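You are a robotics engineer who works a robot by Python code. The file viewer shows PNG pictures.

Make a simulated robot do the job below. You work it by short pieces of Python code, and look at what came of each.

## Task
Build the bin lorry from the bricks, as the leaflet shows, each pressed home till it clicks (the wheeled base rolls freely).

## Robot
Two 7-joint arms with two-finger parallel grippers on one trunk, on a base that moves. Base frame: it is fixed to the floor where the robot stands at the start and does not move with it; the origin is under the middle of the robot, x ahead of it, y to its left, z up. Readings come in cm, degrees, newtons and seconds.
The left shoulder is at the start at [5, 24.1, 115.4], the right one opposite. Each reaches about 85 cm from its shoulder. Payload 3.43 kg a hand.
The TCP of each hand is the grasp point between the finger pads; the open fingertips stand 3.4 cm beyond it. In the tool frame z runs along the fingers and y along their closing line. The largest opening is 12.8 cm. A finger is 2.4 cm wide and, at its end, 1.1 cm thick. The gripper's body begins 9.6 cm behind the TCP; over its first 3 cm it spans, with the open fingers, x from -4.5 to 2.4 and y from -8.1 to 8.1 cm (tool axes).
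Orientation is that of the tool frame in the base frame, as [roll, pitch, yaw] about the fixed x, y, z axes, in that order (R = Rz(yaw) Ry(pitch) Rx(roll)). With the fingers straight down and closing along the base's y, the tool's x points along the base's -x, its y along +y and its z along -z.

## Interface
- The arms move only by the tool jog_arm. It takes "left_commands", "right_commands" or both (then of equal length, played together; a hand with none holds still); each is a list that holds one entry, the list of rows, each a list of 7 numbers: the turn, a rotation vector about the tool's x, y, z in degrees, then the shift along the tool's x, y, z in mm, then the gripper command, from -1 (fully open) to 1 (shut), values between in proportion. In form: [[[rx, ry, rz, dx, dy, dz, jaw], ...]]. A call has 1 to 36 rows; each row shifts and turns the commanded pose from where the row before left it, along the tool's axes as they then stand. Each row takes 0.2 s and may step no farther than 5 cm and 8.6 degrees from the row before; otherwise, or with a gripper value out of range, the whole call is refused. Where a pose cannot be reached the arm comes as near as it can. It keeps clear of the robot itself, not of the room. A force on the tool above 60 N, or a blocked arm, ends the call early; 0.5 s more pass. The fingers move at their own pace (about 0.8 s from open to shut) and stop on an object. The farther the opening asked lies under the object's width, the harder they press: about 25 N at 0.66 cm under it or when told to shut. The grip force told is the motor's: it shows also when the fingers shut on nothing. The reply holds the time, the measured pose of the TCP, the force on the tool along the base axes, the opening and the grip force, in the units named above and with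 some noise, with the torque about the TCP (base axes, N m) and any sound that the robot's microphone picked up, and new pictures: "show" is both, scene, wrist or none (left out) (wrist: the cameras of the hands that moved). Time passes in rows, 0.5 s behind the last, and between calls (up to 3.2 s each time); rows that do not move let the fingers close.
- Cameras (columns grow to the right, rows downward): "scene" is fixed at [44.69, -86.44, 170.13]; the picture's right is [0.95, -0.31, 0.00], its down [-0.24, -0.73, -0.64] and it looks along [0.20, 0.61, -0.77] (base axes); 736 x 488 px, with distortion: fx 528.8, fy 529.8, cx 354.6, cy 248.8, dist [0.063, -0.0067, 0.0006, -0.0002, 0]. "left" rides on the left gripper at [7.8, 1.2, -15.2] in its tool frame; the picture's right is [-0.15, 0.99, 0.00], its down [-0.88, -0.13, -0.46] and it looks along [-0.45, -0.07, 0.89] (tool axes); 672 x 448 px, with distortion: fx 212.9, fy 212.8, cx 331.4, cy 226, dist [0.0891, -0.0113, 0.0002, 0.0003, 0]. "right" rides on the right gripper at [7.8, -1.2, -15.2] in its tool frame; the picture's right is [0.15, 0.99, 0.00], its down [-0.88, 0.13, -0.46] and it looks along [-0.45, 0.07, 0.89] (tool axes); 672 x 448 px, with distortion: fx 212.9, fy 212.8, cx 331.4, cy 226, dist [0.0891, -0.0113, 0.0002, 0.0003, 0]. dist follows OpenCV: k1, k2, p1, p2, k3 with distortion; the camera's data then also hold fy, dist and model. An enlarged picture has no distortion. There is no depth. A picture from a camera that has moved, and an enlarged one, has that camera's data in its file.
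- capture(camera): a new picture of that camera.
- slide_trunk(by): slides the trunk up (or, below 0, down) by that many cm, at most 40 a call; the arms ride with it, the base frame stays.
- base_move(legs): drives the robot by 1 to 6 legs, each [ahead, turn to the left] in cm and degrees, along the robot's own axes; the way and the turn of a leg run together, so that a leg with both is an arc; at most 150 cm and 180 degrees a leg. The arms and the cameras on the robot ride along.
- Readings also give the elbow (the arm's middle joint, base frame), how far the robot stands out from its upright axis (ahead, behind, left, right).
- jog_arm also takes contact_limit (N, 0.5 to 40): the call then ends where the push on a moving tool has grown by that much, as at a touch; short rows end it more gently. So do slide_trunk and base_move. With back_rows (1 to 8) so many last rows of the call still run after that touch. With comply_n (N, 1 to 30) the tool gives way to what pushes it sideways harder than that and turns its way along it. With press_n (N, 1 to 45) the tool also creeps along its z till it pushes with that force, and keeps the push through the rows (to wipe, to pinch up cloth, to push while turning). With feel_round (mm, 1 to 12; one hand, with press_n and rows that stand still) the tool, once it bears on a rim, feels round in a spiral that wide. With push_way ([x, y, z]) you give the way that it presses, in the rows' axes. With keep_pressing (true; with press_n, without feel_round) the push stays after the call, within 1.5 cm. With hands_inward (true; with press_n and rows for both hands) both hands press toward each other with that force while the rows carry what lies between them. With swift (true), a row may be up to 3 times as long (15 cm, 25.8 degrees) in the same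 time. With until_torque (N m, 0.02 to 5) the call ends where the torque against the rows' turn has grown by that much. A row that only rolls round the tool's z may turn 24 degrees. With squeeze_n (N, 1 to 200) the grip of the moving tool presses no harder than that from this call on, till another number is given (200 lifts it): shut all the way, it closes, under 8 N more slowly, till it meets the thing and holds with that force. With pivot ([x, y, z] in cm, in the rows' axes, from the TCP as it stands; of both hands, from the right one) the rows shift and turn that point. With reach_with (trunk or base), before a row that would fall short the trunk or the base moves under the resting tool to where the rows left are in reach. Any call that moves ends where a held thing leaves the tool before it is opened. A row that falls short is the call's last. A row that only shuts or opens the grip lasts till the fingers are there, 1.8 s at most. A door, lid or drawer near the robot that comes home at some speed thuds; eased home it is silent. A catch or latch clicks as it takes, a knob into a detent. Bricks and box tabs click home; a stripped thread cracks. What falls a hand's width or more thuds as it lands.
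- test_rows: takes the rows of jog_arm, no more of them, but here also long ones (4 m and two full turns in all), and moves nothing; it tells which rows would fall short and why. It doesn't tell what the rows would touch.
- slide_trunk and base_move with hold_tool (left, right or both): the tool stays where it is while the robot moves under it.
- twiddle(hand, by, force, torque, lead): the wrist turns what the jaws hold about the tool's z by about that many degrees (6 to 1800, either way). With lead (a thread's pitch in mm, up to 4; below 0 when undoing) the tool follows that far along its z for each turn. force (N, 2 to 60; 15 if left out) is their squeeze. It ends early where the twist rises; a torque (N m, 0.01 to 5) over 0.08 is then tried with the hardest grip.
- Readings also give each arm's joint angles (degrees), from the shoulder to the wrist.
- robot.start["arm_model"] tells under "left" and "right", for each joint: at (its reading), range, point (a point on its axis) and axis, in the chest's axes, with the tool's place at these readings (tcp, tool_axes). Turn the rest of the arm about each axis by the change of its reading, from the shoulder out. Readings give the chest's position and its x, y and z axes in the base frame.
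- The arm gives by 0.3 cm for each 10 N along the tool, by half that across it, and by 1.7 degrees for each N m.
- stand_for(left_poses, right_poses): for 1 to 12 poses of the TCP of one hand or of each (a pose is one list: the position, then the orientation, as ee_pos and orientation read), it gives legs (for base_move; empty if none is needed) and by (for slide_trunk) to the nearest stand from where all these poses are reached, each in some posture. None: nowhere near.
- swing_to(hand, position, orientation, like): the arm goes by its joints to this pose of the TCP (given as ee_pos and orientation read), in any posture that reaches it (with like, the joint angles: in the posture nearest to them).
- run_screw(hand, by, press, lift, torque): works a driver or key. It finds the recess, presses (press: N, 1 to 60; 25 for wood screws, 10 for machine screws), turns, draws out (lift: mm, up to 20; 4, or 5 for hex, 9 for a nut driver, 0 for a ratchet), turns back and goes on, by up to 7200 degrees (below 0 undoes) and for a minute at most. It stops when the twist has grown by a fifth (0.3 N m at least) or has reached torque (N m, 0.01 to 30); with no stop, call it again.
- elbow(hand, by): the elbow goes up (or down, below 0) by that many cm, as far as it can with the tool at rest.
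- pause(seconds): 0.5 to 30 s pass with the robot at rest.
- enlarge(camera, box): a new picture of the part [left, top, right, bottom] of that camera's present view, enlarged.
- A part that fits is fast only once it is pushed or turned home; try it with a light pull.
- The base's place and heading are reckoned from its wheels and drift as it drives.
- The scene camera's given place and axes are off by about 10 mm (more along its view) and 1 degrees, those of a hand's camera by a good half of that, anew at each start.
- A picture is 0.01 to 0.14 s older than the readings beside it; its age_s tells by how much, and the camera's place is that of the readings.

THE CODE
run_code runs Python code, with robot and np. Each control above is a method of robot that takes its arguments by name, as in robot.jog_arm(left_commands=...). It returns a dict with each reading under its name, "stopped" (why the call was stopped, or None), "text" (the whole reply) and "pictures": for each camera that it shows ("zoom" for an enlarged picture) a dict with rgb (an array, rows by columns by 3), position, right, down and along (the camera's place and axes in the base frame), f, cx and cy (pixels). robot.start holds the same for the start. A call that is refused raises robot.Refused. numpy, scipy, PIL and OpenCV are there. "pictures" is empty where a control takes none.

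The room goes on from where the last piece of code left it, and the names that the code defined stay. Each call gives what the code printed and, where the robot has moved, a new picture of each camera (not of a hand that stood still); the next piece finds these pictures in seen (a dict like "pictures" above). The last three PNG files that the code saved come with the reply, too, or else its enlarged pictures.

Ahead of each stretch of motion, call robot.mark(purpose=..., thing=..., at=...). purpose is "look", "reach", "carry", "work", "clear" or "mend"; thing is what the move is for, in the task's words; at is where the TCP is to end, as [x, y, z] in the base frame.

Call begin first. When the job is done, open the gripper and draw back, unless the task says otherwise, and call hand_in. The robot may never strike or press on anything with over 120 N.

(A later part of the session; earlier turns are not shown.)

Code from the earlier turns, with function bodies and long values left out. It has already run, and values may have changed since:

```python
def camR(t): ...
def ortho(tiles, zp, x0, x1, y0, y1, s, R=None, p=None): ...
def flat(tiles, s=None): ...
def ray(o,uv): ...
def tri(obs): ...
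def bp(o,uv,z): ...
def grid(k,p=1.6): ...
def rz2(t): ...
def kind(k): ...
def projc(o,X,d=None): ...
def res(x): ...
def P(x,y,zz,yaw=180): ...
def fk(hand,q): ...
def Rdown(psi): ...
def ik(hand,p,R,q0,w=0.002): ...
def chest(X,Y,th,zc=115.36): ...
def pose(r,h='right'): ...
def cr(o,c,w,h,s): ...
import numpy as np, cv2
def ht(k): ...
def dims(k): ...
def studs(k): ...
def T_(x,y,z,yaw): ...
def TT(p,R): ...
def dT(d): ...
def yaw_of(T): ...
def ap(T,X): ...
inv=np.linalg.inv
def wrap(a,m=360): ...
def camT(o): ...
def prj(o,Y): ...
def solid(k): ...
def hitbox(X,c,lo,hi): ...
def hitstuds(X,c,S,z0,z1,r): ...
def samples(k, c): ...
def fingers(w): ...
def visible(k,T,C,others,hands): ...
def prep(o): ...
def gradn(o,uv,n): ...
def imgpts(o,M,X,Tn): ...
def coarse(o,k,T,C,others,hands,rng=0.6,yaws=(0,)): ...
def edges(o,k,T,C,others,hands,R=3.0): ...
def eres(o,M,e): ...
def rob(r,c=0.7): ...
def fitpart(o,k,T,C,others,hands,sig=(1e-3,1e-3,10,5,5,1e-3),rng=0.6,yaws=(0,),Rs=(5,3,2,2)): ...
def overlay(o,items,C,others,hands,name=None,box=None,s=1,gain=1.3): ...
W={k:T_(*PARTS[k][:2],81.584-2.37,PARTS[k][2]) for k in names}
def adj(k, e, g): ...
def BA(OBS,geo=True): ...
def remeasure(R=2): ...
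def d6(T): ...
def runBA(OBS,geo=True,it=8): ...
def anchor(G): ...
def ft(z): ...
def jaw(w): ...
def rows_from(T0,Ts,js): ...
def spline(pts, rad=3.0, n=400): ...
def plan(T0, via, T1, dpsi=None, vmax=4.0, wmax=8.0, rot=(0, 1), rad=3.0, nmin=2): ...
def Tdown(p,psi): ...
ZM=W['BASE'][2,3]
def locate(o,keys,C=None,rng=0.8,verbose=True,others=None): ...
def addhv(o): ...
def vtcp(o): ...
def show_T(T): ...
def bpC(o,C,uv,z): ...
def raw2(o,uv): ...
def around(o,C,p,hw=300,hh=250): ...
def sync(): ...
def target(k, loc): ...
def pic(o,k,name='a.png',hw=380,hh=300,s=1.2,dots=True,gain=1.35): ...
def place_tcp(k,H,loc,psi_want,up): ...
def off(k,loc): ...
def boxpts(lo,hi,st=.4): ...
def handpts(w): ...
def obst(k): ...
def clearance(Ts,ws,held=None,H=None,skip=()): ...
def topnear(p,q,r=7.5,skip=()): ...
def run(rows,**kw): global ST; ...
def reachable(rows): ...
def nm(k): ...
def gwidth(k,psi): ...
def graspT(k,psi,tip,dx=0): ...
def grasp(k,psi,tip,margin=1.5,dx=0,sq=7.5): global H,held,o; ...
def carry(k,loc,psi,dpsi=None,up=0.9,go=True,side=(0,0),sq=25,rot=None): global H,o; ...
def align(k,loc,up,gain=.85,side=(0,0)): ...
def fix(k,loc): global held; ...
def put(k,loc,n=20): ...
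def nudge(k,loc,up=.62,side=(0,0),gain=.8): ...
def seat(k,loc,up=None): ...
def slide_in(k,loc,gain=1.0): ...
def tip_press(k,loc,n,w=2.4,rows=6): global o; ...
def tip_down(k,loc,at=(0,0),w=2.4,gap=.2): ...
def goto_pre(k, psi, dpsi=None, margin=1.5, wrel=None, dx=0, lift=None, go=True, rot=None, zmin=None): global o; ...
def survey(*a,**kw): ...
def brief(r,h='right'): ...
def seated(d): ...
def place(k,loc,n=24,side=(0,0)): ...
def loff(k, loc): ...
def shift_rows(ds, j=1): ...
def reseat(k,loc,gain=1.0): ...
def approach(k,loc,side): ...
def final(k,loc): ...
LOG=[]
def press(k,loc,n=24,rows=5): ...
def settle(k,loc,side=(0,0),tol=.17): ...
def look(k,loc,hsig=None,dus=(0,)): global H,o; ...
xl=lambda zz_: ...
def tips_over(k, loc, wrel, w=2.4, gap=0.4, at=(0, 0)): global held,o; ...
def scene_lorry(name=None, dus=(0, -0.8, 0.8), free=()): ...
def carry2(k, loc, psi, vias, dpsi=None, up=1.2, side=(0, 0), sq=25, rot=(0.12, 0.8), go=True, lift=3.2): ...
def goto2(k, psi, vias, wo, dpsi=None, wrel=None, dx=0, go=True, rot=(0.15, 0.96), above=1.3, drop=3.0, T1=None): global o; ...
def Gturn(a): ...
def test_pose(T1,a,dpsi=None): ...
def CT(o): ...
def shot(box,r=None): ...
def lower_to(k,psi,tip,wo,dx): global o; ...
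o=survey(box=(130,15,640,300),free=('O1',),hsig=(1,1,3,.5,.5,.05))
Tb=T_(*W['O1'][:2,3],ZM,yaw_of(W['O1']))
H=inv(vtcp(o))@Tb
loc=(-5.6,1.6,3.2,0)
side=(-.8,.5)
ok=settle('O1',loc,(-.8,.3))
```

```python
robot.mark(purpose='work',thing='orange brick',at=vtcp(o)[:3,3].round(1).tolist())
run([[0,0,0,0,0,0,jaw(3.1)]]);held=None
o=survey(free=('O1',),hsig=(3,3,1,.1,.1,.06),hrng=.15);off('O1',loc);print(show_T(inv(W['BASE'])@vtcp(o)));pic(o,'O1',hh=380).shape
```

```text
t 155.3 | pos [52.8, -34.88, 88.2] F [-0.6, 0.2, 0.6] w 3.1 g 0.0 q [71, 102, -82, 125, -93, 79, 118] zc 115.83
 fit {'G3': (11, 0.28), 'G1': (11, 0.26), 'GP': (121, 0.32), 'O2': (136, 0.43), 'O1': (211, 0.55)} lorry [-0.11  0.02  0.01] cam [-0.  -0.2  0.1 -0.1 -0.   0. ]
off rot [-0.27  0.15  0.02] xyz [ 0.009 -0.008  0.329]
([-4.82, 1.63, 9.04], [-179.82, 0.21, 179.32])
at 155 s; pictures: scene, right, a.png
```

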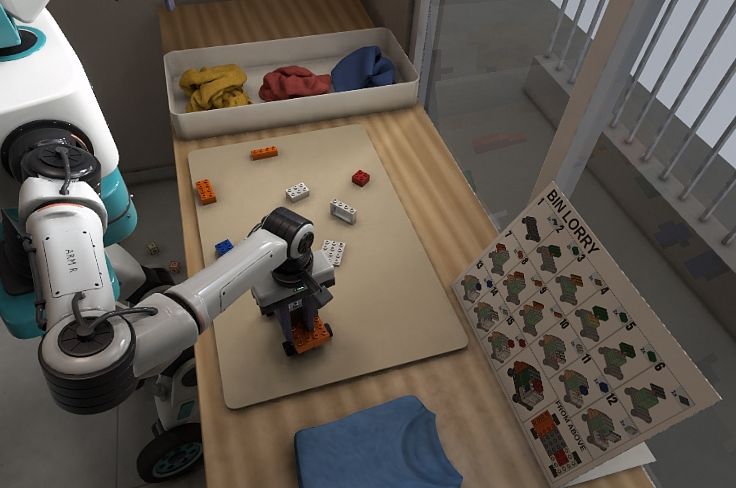

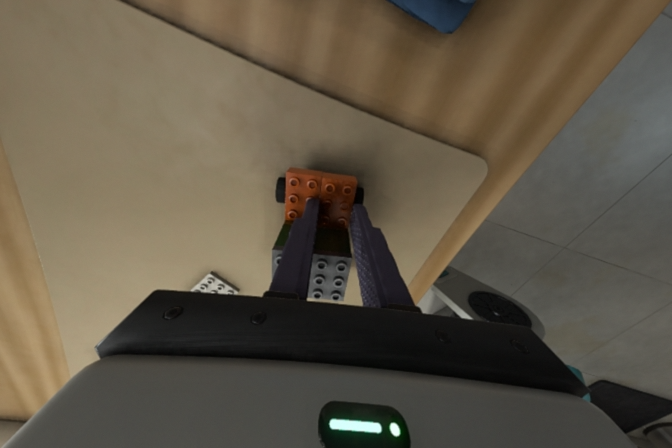

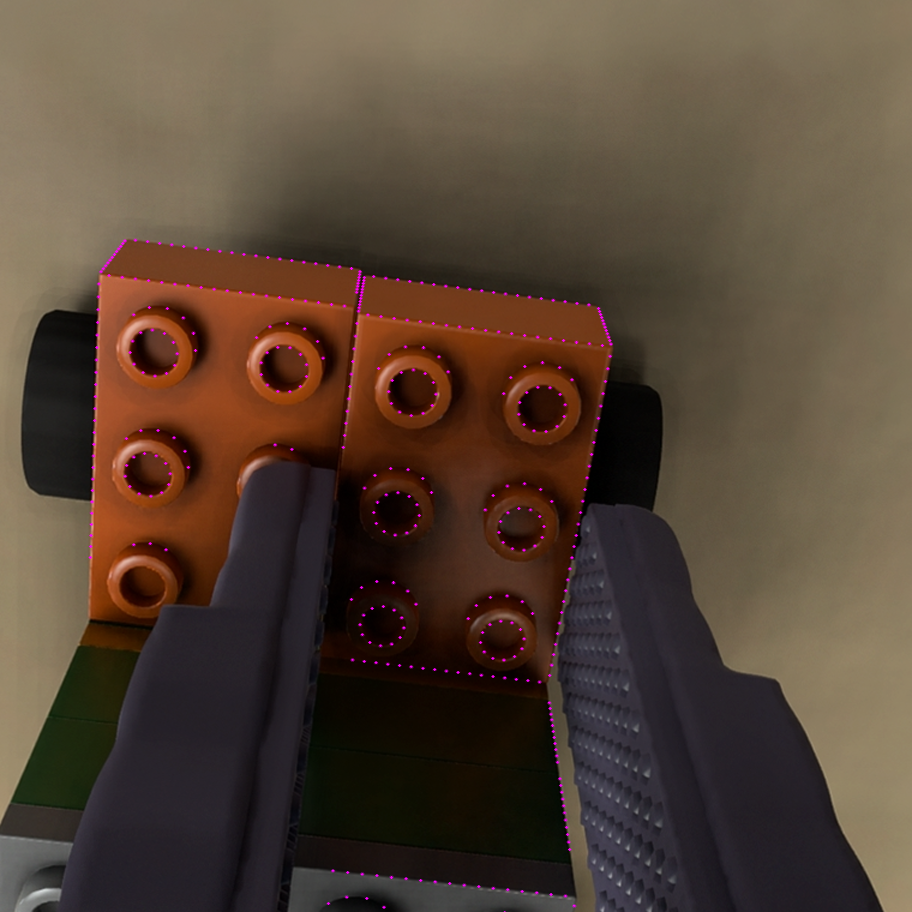

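```python
run(shift_rows([[0,0,.75],[0,0,0]],jaw(3.1))+[[0,0,0,0,0,0,jaw(.9)]])
o=survey(free=('O1',),hsig=(3,3,1,.1,.1,.06),hrng=.15);d=off('O1',loc);tl_=inv(W['BASE'])@vtcp(o);print(show_T(tl_))
assert np.hypot(d[3],d[4])<.05 and np.abs(d[:2]).max()<1.5 and abs(tl_[0,3]+4.8)<.25
tip_press('O1',loc,18,w=.9,rows=7);pic(o,'O1',hh=380).shape
```

```text
t 158.0 | pos [52.78, -34.88, 88.85] F [-1.2, 0.6, 0.3] w 1.07 g 0.1 q [72, 103, -81, 125, -92, 80, 118] zc 115.83
 fit {'G6': (11, 0.07), 'G2': (11, 0.26), 'GP': (82, 0.3), 'O2': (179, 0.57), 'O1': (142, 0.38)} lorry [ 0.15 -0.07  0.01] cam [-0.1 -0.1  0.  -0.   0.  -0.1]
off rot [-0.24  0.05 -0.13] xyz [ 0.019 -0.     0.389]
([-4.8, 1.69, 9.84], [-179.73, 0.26, 179.3])
t 159.6 | pos [52.73, -34.73, 88.1] F [-3.4, -1.0, 18.1] w 0.91 g 1.6 q [71, 102, -82, 125, -93, 79, 119] zc 115.9
  >> heard: click
 fit {'G6': (11, 0.09), 'G2': (11, 0.28), 'GP': (79, 0.21), 'O2': (178, 0.55), 'O1': (122, 0.35)} lorry [-0.04  0.14 -0.01] cam [-0.  -0.1  0.1 -0.1 -0.1 -0.1]
off rot [-0.19 -0.18  0.  ] xyz [0.023 0.005 0.09 ]
tcp on lorry ([-4.75, 1.75, 9.04], [-179.86, 0.08, 179.26]) tip over stud top 0.09
O1 is home
at 160 s; pictures: scene, right, a.png
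```

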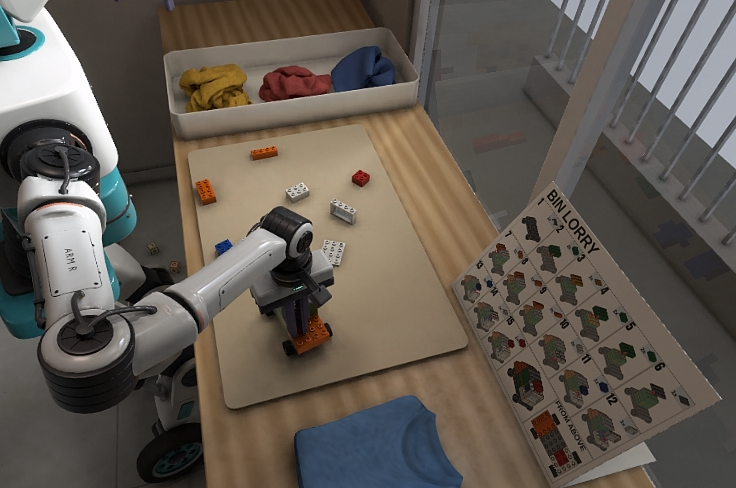

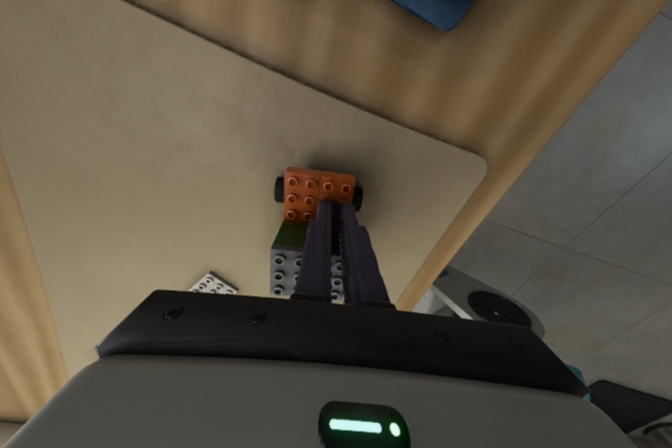

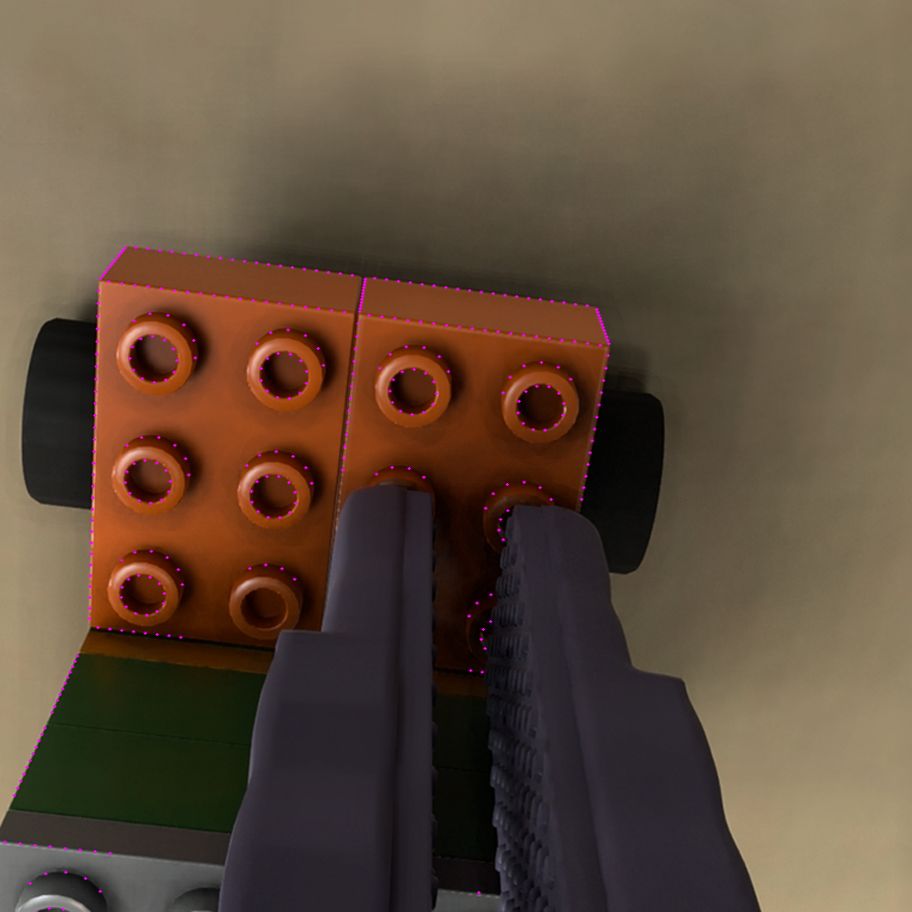

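```python
HS=(.15,.15,1,.1,.1,.03)
goto2('O4',6.6,[(-6.0,1.6,9),(-6.0,1.2,14),(10,1,13.5)],7.9,rot=(.13,.96))
s_=scene_lorry()
grasp('O4',6.6,.55)
loc=(-4.8,0,5.12,90);side=(-.8,0)
carry2('O4',loc,-78.4,[(12,0,12.5),(-6.8,0,13.2)],side=side,rot=(.08,.82),lift=4);pic(o,'O4',hh=380).shape
```

```text
clear [(0.96, 'G3'), (1.81, 'GP'), (3.15, 'GP'), (3.12, 'GP'), (3.43, 'GP'), (4.65, 'GP'), (6.88, 'GP'), (9.64, 'GP'), (9.36, 'B2'), (8.6, 'B2'), (7.78, 'B1'), (7.0, 'B1'), (6.35, 'O4'), (5.46, 'O4'), (4.6, 'O4'), (2.66, 'O4'), (1.69, 'O4')]
t 164.0 | pos [41.8, 11.09, 86.17] F [-1.1, 0.2, 0.2] w 7.83 g 0.1 q [75, 10, -88, 113, -104, 95, 112] zc 115.46
 fit {'O4': (318, 0.3)} lorry [-0.  0.  0.] cam [ 0.  -0.   0.1 -0.1  0.  -0.1]
part ([41.8, 11.16, 79.12], [0.0, 0.0, 96.6])
 fit {'BASE': (54, 0.22), 'G3': (32, 0.26), 'G6': (11, 0.2), 'G1': (31, 0.19), 'G2': (11, 0.27), 'GP': (344, 0.19), 'O2': (206, 0.25), 'O1': (266, 0.22)} lorry [ 0.09 -0.02 -0.09] cam [ 0.   0.  -0.1 -0.   0.  -0. ]
clear [(1.18, 'O4'), (0.9, 'O4'), (0.69, 'O4'), (0.69, 'O4'), (0.69, 'O4')]
t 167.0 | pos [41.82, 11.15, 83.07] F [0.1, -0.3, 0.2] w 6.35 g 6.5 q [72, 9, -92, 112, -108, 93, 111] zc 115.46
 fit {'O4': (283, 0.44)} lorry [ 0. -0.  0.] cam [ 0.1  0.1  0.2 -0.  -0.   0. ]
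H ([0.06, -0.01, 3.97], [-179.65, 0.15, -90.05]) tip 0.57
clear [(12.41, 'B1'), (11.14, 'B1'), (8.44, 'B1'), (6.49, 'B1'), (5.66, 'B1'), (6.0, 'B1'), (6.95, 'B1'), (8.36, 'B2'), (9.37, 'B2'), (8.76, 'GP'), (5.79, 'GP'), (3.13, 'GP'), (2.16, 'GP'), (2.3, 'GP'), (2.27, 'GP'), (1.46, 'GP'), (0.98, 'G1'), (0.75, 'O1')]
t 171.0 | pos [55.09, -35.41, 89.34] F [0.8, -0.4, -0.6] w 6.29 g 24.5 q [69, 99, -76, 121, -91, 83, 116] zc 115.26
 fit {'G6': (14, 0.48), 'G1': (11, 0.69), 'G2': (21, 0.72), 'GP': (255, 0.25), 'O2': (91, 0.6), 'O1': (71, 0.51), 'O4': (274, 0.39)} lorry [-0.03 -0.04  0.1 ] cam [-0.1 -0.1 -0.   0.  -0.   0. ]
 H [ 0.08 -0.02  3.91] off rot [ 0.28 -0.08  0.18] xyz [ 0.45  -1.085  1.209]
at 171 s; pictures: scene, right, a.png
```

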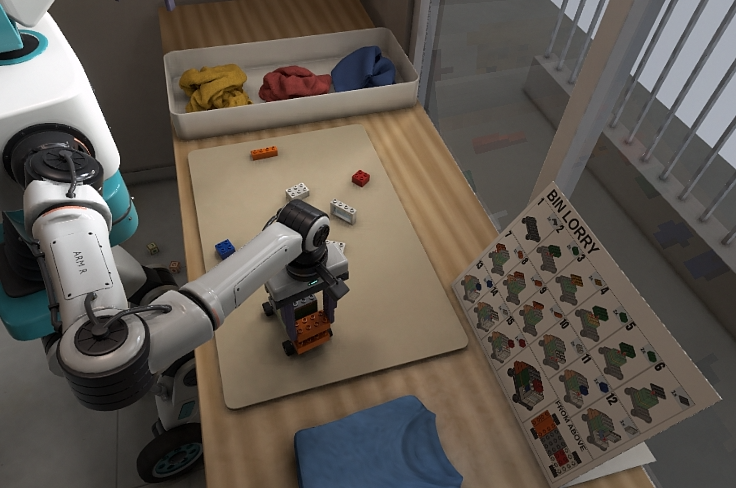

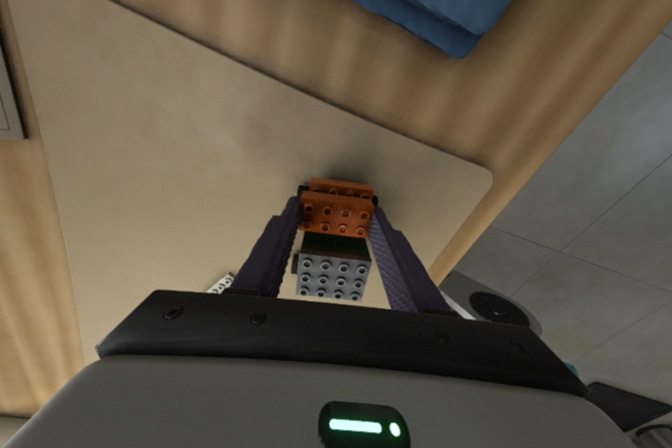

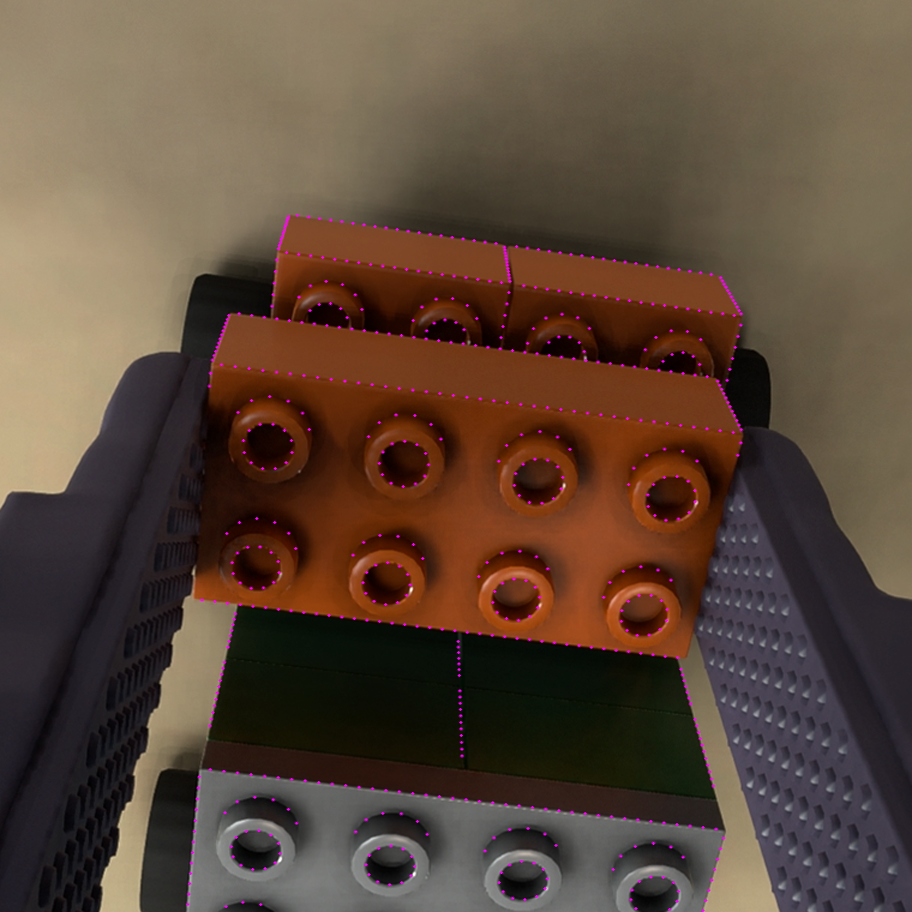

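```python
place('O4',loc,32,(-.7,0));print(LOG[-3:]);pic(o,'O4',hh=380).shape
```

```text
t 171.6 | pos [54.5, -34.55, 88.72] F [0.9, 0.1, 0.6] w 6.29 g 24.5 q [68, 99, -76, 123, -92, 82, 118] zc 115.25
 fit {'G1': (11, 0.47), 'G2': (11, 0.41), 'GP': (268, 0.26), 'O2': (116, 0.58), 'O1': (94, 0.64), 'O4': (273, 0.35)} lorry [ 0.05 -0.03  0.11] cam [ 0.  -0.  -0.   0.   0.  -0.1]
 H [ 0.08 -0.02  3.92] off rot [ 0.15 -0.07  0.15] xyz [-0.002 -0.147  0.616]
t 172.8 | pos [54.33, -34.49, 88.54] F [-0.1, -0.5, 0.7] w 6.29 g 24.3 q [68, 99, -76, 123, -92, 82, 119] zc 115.25
  >> stopped in row 4 (right hand): the force on the tool changed by as much as was asked; the commanded pose now lies on the row's line, as far along as t
 fit {'G1': (11, 0.48), 'G2': (11, 0.47), 'GP': (246, 0.26), 'O2': (118, 0.61), 'O1': (94, 0.6), 'O4': (274, 0.38)} lorry [0.15 0.09 0.  ] cam [-0.  -0.  -0.   0.   0.1 -0.1]
 H [ 0.08 -0.02  3.92] off rot [-0.08  0.1  -0.24] xyz [-0.115 -0.08   0.438]
t 174.8 | pos [54.2, -34.27, 88.46] F [0.0, 0.0, -0.2] w 6.29 g 24.4 q [68, 99, -76, 123, -92, 82, 119] zc 115.25
  >> stopped in row 7 (right hand): the force on the tool changed by as much as was asked; the commanded pose now lies on the row's line, as far along as t
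 fit {'G1': (11, 0.49), 'G2': (11, 0.49), 'GP': (266, 0.3), 'O2': (118, 0.69), 'O1': (95, 0.62), 'O4': (271, 0.36)} lorry [-0.32  0.12  0.07] cam [-0.  -0.1 -0.   0.   0.  -0. ]
 H [ 0.08 -0.02  3.92] off rot [-0.07  0.06  0.04] xyz [ 0.003 -0.006  0.351]
t 175.9 | pos [54.37, -34.24, 88.16] F [-2.7, 0.1, 30.2] w 6.29 g 24.0 q [67, 99, -77, 123, -93, 80, 119] zc 115.26
  >> heard: click
 fit {'G1': (11, 0.47), 'G2': (11, 0.55), 'GP': (232, 0.28), 'O2': (116, 0.65), 'O1': (91, 0.67), 'O4': (234, 0.36)} lorry [-0.07  0.07 -0.15] cam [ 0.  -0.  -0.  -0.   0.1 -0.1]
 H [ 0.09 -0.02  3.9 ] off rot [-0.12 -0.03  0.  ] xyz [ 0.009 -0.017  0.02 ]
O4 is home
[('O1', 'seat', array([ 0.042, -0.003, -0.197]), array([ 0.053, -0.011, -0.363])), ('O4', 'n', array([-0.152, -0.183,  0.662]), array([-0.147,  0.002,  0.616])), ('O4', 'seat', array([ 0.103, -0.001, -0.116]), array([ 0.068,  0.113, -0.178]))]
at 176 s; pictures: scene, right, a.png
```

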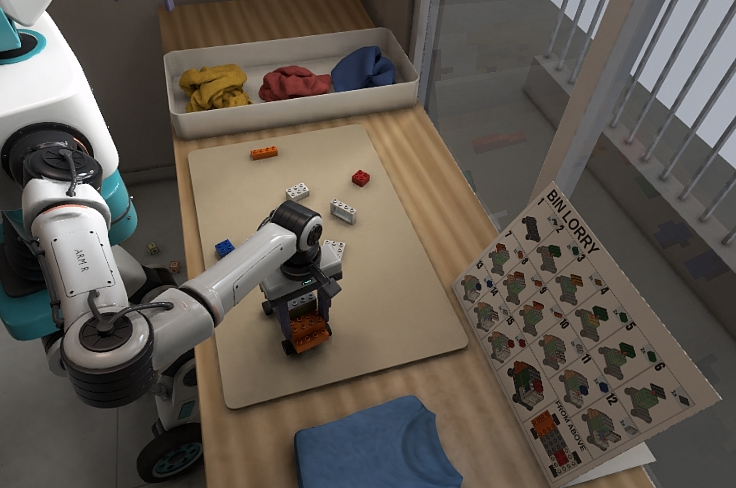

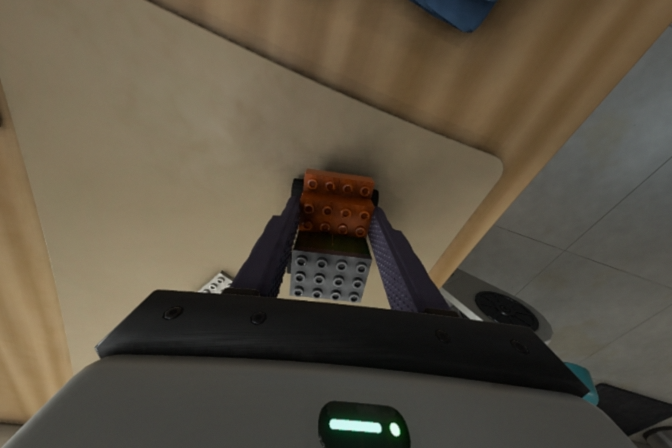

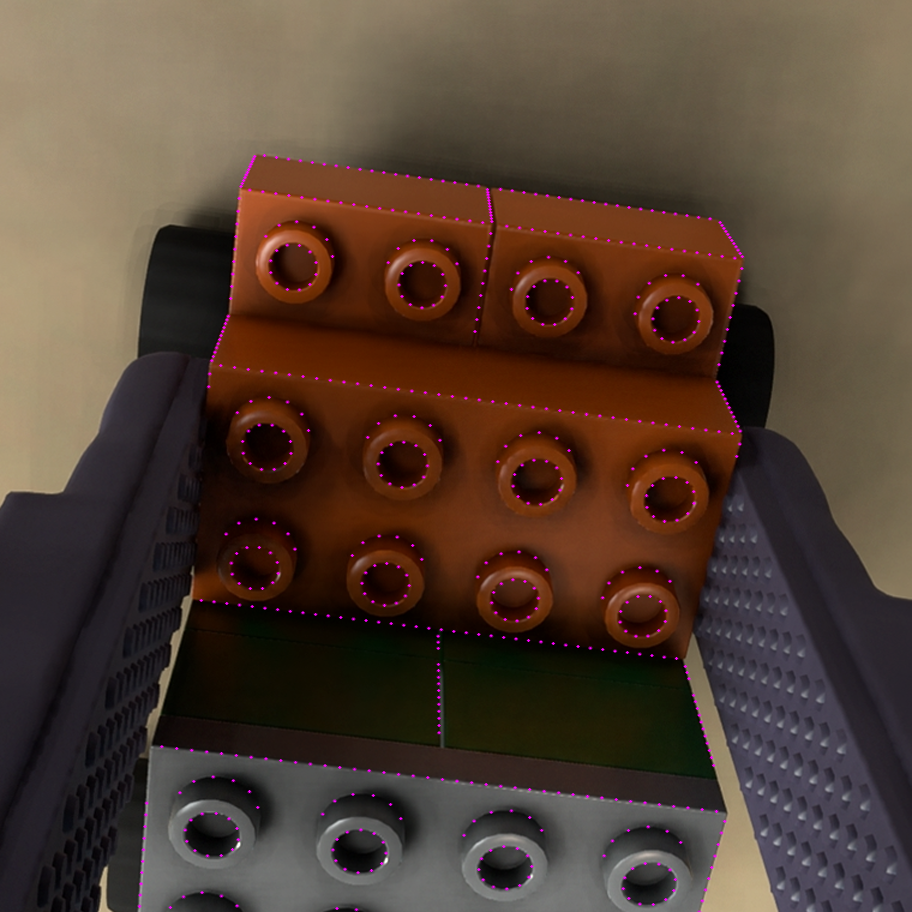

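```python
goto2('SL',91.5,[(-5.4,0,10),(-5.4,0,14),(10,-1,13.5)],7.9,wrel=7.9,dpsi=169.9,rot=(.1,.97))
s_=scene_lorry()
grasp('SL',91.5,.45)
loc=(-4.8,0,7.04,90);side=(-.8,0)
carry2('SL',loc,-78.4,[(14,-1,12.5),(-6.6,0,13.2)],side=side,dpsi=-169.9,rot=(.05,.88),lift=4);pic(o,'SL',hh=380).shape
```

```text
clear [(0.89, 'O4'), (1.64, 'GP'), (3.18, 'GP'), (3.25, 'GP'), (3.1, 'GP'), (3.01, 'GP'), (3.11, 'GP'), (4.3, 'GP'), (5.97, 'GP'), (7.85, 'GP'), (9.97, 'GP'), (9.6, 'W2'), (9.24, 'W2'), (9.06, 'W2'), (8.31, 'W2'), (7.88, 'W2'), (7.46, 'W2'), (7.14, 'W1'), (6.62, 'W1'), (6.29, 'W1'), (6.92, 'W1'), (6.15, 'SL'), (5.14, 'SL'), (4.38, 'SL'), (2.67, 'SL'), (1.69, 'SL')]
t 182.1 | pos [57.78, 21.74, 85.97] F [1.5, 0.8, 0.5] w 7.89 g 0.0 q [79, -7, -85, 61, -102, 91, -9] zc 115.22
 fit {'SL': (203, 0.15)} lorry [0. 0. 0.] cam [ 0.1  0.   0.  -0.   0.  -0. ]
part ([58.11, 21.91, 79.12], [-0.0, 0.0, 1.52])
 fit {'BASE': (51, 0.2), 'G3': (16, 0.26), 'G1': (32, 0.27), 'G2': (11, 0.32), 'GP': (344, 0.19), 'O2': (95, 0.23), 'O1': (135, 0.22), 'O4': (296, 0.27)} lorry [-0.02  0.12 -0.11] cam [ 0.  0. -0. -0. -0. -0.]
clear [(1.01, 'SL'), (0.6, 'SL'), (0.6, 'SL')]
t 184.6 | pos [57.96, 21.75, 83.07] F [-0.9, 0.5, 0.1] w 6.33 g 5.5 q [77, -7, -87, 60, -104, 87, -9] zc 115.22
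 fit {'SL': (184, 0.17)} lorry [0. 0. 0.] cam [ 0.   0.   0.   0.   0.1 -0.1]
H ([0.04, -0.01, 3.86], [179.78, -0.33, 89.96]) tip 0.46
clear [(13.63, 'W1'), (12.06, 'W1'), (9.82, 'W1'), (7.7, 'W1'), (5.99, 'W1'), (5.09, 'W1'), (5.08, 'W1'), (5.61, 'W1'), (6.35, 'W2'), (6.44, 'W2'), (6.99, 'W2'), (7.54, 'W2'), (8.11, 'W2'), (8.68, 'W2'), (9.71, 'W2'), (9.96, 'GP'), (7.94, 'GP'), (6.01, 'GP'), (4.14, 'GP'), (2.53, 'GP'), (2.18, 'GP'), (2.27, 'GP'), (2.36, 'GP'), (1.92, 'GP'), (1.02, 'G1'), (0.75, 'O4')]
t 190.3 | pos [54.89, -34.92, 91.4] F [-0.2, -1.1, 0.0] w 6.29 g 24.2 q [70, 99, -72, 122, -89, 87, 117] zc 115.08
 fit {'GP': (334, 0.28), 'O2': (115, 0.47), 'O1': (92, 0.49), 'SL': (182, 0.23)} lorry [0.13 0.01 0.27] cam [ 0.  -0.1 -0.   0.  -0.   0. ]
 H [ 0.04 -0.03  3.84] off rot [ 0.47 -0.02  0.2 ] xyz [-0.387  0.841  1.422]
at 190 s; pictures: scene, right, a.png
```

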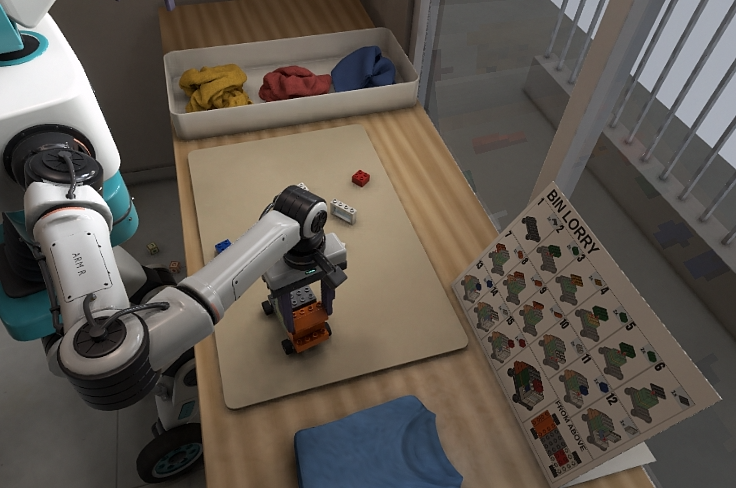

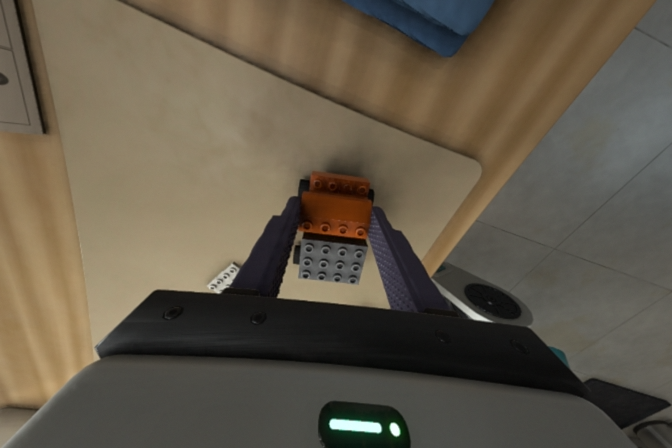

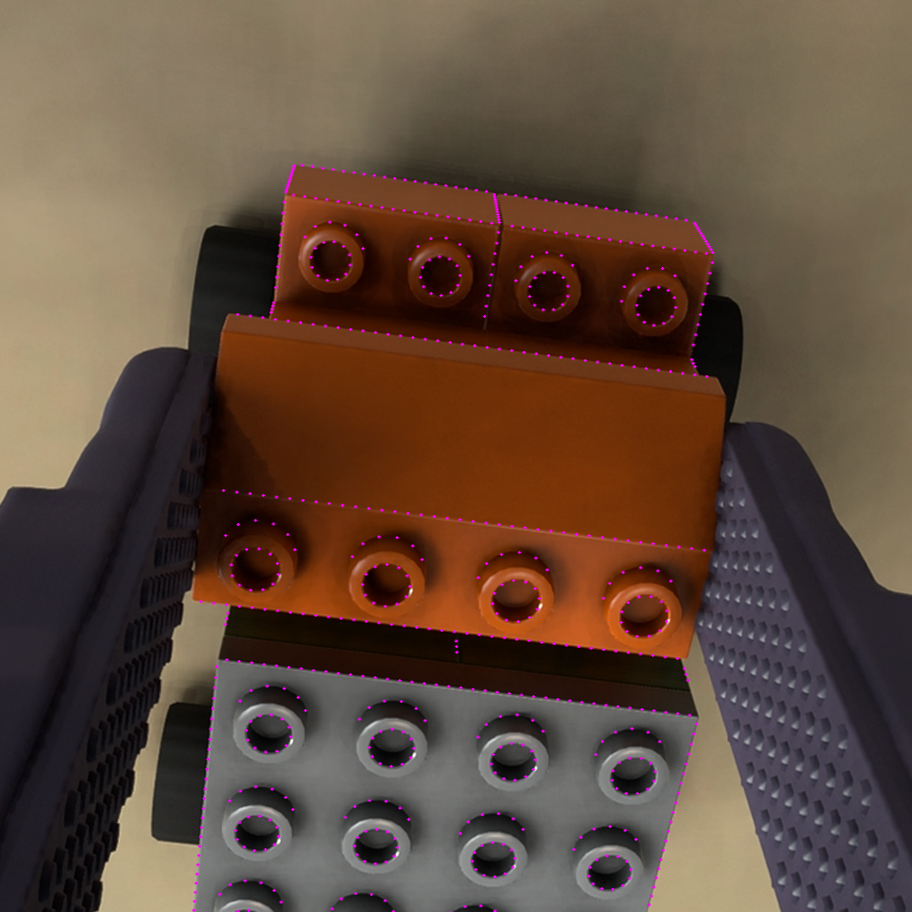

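```python
place('SL',loc,32,(-.7,0));print(LOG[-3:]);pic(o,'SL',hh=380).shape
```

```text
t 191.0 | pos [54.4, -34.29, 90.75] F [-0.1, 0.1, 0.0] w 6.29 g 24.4 q [70, 99, -73, 123, -89, 86, 119] zc 115.08
 fit {'GP': (334, 0.28), 'O2': (115, 0.56), 'O1': (92, 0.81), 'O4': (63, 0.32), 'SL': (177, 0.13)} lorry [ 0.08 -0.11 -0.  ] cam [ 0.  -0.  -0.   0.   0.  -0.1]
 H [ 0.05 -0.03  3.84] off rot [0.05 0.27 0.17] xyz [-0.055  0.112  0.736]
t 192.4 | pos [54.34, -34.17, 90.27] F [-0.8, -0.4, -0.2] w 6.29 g 24.7 q [69, 99, -74, 123, -90, 85, 119] zc 115.08
  >> stopped in row 4 (right hand): the force on the tool changed by as much as was asked; the commanded pose now lies on the row's line, as far along as t
 fit {'GP': (331, 0.29), 'O2': (115, 0.59), 'O1': (93, 0.79), 'O4': (63, 0.33), 'SL': (141, 0.18)} lorry [ 0.11 -0.04 -0.12] cam [-0.1 -0.  -0.   0.   0.1 -0.1]
 H [ 0.04 -0.03  3.85] off rot [ 0.01  0.3  -0.06] xyz [-0.006 -0.01   0.335]
t 193.6 | pos [54.36, -34.18, 90.06] F [-3.8, -0.1, 30.6] w 6.29 g 24.4 q [68, 99, -74, 123, -90, 84, 119] zc 115.09
  >> heard: click
 fit {'GP': (330, 0.29), 'O2': (115, 0.59), 'O1': (92, 0.75), 'O4': (22, 0.56), 'SL': (102, 0.25)} lorry [0.   0.11 0.07] cam [-0.  -0.1 -0.   0.   0.  -0. ]
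 H [ 0.03 -0.03  3.86] off rot [ 0.02  0.28 -0.21] xyz [-0.011 -0.019 -0.033]
SL is home
[('O4', 'seat', array([ 0.103, -0.001, -0.116]), array([ 0.068,  0.113, -0.178])), ('SL', 'n', array([-0.037, -0.069,  0.662]), array([-0.112, -0.055,  0.736])), ('SL', 'seat', array([ 0.079,  0.038, -0.236]), array([ 0.123,  0.049, -0.402]))]
at 194 s; pictures: scene, right, a.png
```

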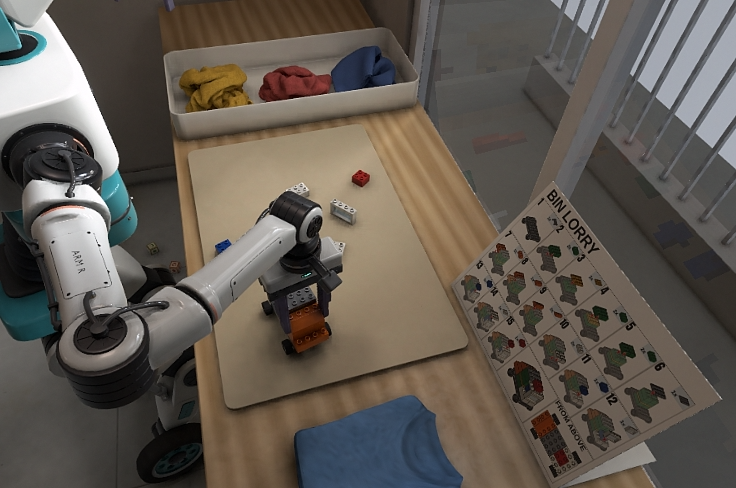

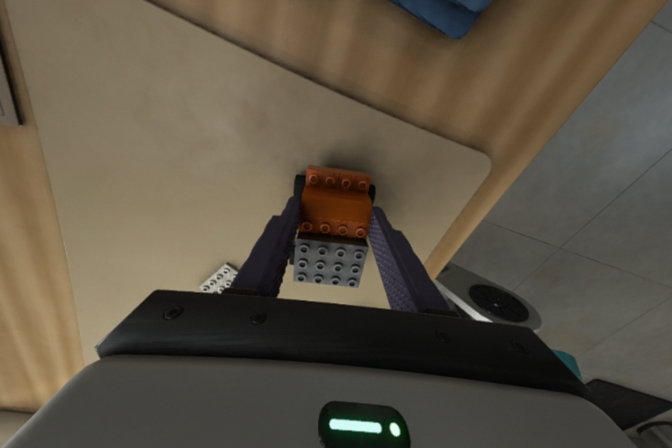

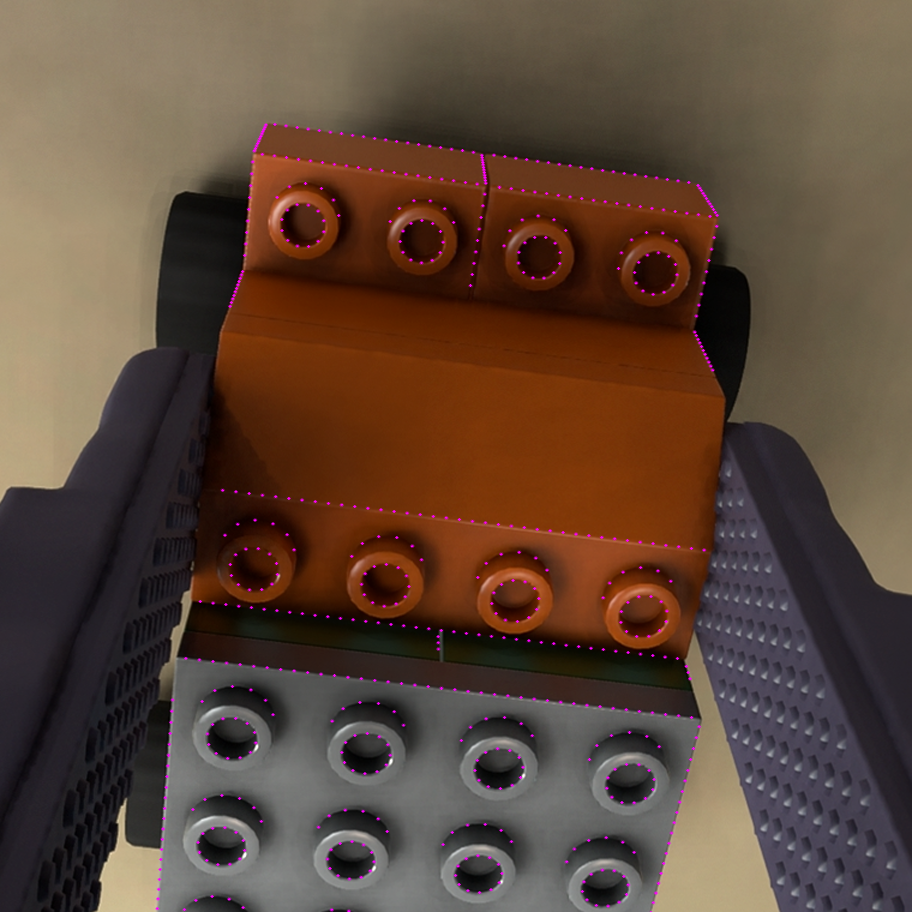

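```python
goto2('W1',17,[(-5.2,0,11),(-5.2,0,14),(8,-2,13.5)],4.7,wrel=7.9,rot=(.1,.96))
s_=scene_lorry()
grasp('W1',17,.8)
loc=(4.0,-1.6,3.2,0);side=(.8,0)
carry2('W1',loc,101.5,[(18,-2.5,7),(6.0,-1.6,7.0)],side=side,rot=(.08,.85),lift=4.5);pic(o,'W1',hh=380).shape
```

```text
clear [(0.83, 'SL'), (2.72, 'GP'), (3.24, 'GP'), (3.07, 'GP'), (3.04, 'GP'), (4.55, 'GP'), (6.55, 'GP'), (8.86, 'GP'), (8.88, 'W2'), (7.9, 'W2'), (7.1, 'W2'), (6.29, 'W2'), (5.49, 'W1'), (4.55, 'W1'), (2.66, 'W1'), (1.69, 'W1')]
t 198.1 | pos [62.56, 4.39, 86.05] F [-0.5, -0.4, -0.6] w 4.69 g 0.0 q [75, 25, -78, 90, -104, 95, 61] zc 115.02
 fit {'W1': (243, 0.38)} lorry [ 0. -0. -0.] cam [ 0.   0.   0.1 -0.1  0.  -0.1]
part ([62.41, 4.82, 79.12], [-0.0, 0.0, 17.07])
 fit {'BASE': (54, 0.38), 'G3': (10, 0.16), 'G1': (15, 0.28), 'GP': (343, 0.18), 'O2': (95, 0.23), 'O1': (134, 0.21), 'O4': (32, 0.31), 'SL': (175, 0.31)} lorry [-0.13  0.06 -0.21] cam [-0. -0. -0. -0. -0. -0.]
clear [(1.04, 'W1'), (0.61, 'W1'), (0.61, 'W1')]
t 200.8 | pos [62.41, 4.94, 83.35] F [-0.2, 0.4, 0.3] w 3.14 g 6.0 q [72, 24, -80, 88, -106, 92, 61] zc 115.01
 fit {'W1': (213, 0.45)} lorry [-0.  0.  0.] cam [ 0.1 -0.1  0.1 -0.1 -0.1 -0.1]
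H ([-0.05, -0.02, 4.21], [-179.86, -0.03, -0.69]) tip 0.81
clear [(5.16, 'W2'), (4.46, 'W2'), (3.17, 'W2'), (2.93, 'W2'), (3.26, 'W2'), (3.58, 'W2'), (3.91, 'W2'), (4.36, 'W2'), (5.61, 'W2'), (7.23, 'W2'), (5.44, 'BASE'), (3.88, 'BASE'), (3.17, 'BASE'), (1.25, 'G6'), (0.75, 'BASE')]
t 204.3 | pos [54.43, -24.27, 87.57] F [0.0, 0.3, -0.3] w 3.08 g 24.1 q [70, 84, -77, 128, -96, 86, -40] zc 114.92
 fit {'BASE': (78, 0.34), 'G6': (11, 0.27), 'G2': (11, 1.11), 'GP': (62, 0.2), 'W1': (214, 0.44)} lorry [-0.14  0.01  0.04] cam [ 0.1  0.1  0.2  0.1 -0.1 -0.1]
 H [-0.04 -0.01  4.18] off rot [ 0.05 -0.18  0.24] xyz [ 0.872 -0.274  1.064]
at 204 s; pictures: scene, right, a.png
```

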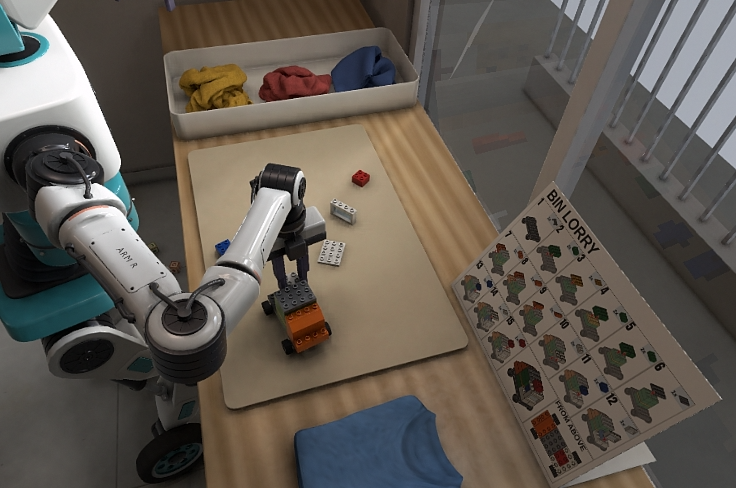

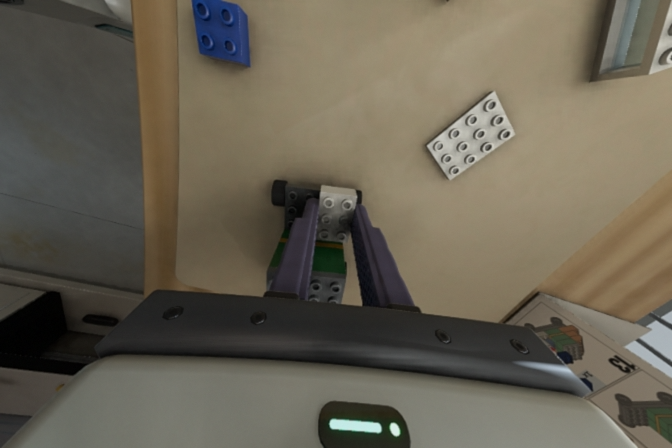

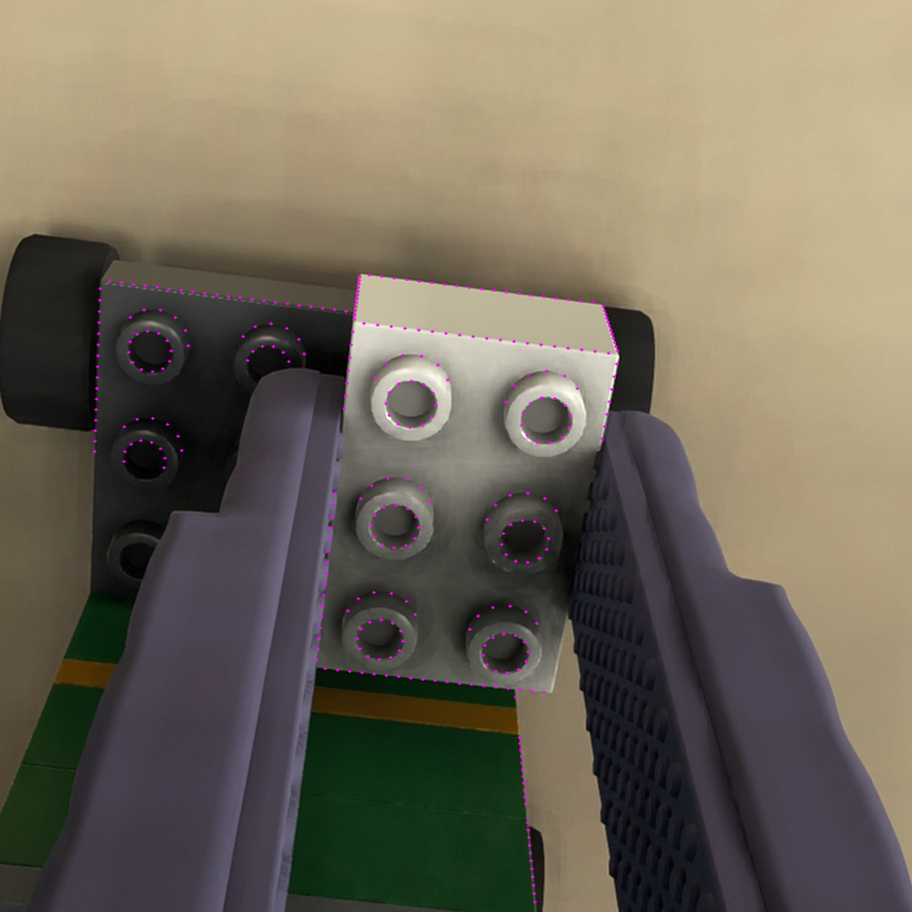

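```python
place('W1',loc,24,(.7,0));print(LOG[-3:]);pic(o,'W1',hh=380).shape
```

```text
t 205.1 | pos [54.43, -25.14, 87.32] F [-0.1, -0.7, 0.6] w 3.08 g 25.0 q [69, 85, -77, 128, -96, 85, -42] zc 114.92
 fit {'BASE': (91, 0.46), 'G6': (11, 0.15), 'G2': (11, 1.08), 'GP': (71, 0.23), 'W1': (215, 0.4)} lorry [-0.04  0.    0.01] cam [ 0.   0.1  0.1  0.1 -0.  -0. ]
 H [-0.04 -0.01  4.17] off rot [-0.06 -0.12  0.26] xyz [ 0.161 -0.139  0.728]
t 205.5 | pos [54.36, -25.17, 87.05] F [-0.5, 0.2, -1.3] w 3.08 g 25.3 q [69, 85, -77, 128, -96, 84, -42] zc 114.92
 fit {'BASE': (110, 0.4), 'G6': (11, 0.11), 'G2': (11, 0.46), 'GP': (74, 0.21), 'W1': (200, 0.33)} lorry [ 0. -0. -0.] cam [ 0.   0.   0.1  0.1 -0.1  0. ]
 H [-0.03 -0.02  4.16] off rot [-0.06 -0.11  0.14] xyz [ 0.073 -0.086  0.636]
t 206.9 | pos [54.24, -25.36, 86.7] F [0.2, 0.3, 0.1] w 3.08 g 24.7 q [69, 86, -77, 128, -97, 84, -42] zc 114.92
  >> stopped in row 4 (right hand): the force on the tool changed by as much as was asked; the commanded pose now lies on the row's line, as far along as t
 fit {'BASE': (107, 0.51), 'G6': (15, 0.23), 'G2': (22, 0.57), 'GP': (63, 0.21), 'W1': (204, 0.35)} lorry [ 0.09 -0.05  0.01] cam [-0.1  0.1  0.2  0.1  0.  -0.1]
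 H [-0.03 -0.01  4.17] off rot [-0.11  0.06  0.19] xyz [ 0.009 -0.01   0.382]
t 208.1 | pos [54.32, -25.33, 86.44] F [-2.3, 0.6, 24.5] w 3.08 g 24.7 q [68, 85, -78, 128, -98, 83, -42] zc 114.96
  >> heard: click
 fit {'BASE': (87, 0.59), 'G6': (22, 0.27), 'G2': (22, 0.23), 'GP': (55, 0.19), 'W1': (193, 0.38)} lorry [-0.01  0.1  -0.  ] cam [-0.  -0.   0.1  0.2  0.  -0. ]
 H [-0.03 -0.01  4.15] off rot [-0.31  0.06  0.27] xyz [ 0.02  -0.014  0.058]
W1 is home
[('W1', 'n', array([ 0.156, -0.083,  0.658]), array([ 0.161, -0.139,  0.728])), ('W1', array([-0.129,  0.111, -0.1  ]), array([-0.088,  0.053, -0.092])), ('W1', 'seat', array([-0.051,  0.06 , -0.136]), array([-0.063,  0.075, -0.254]))]
at 208 s; pictures: scene, right, a.png
```

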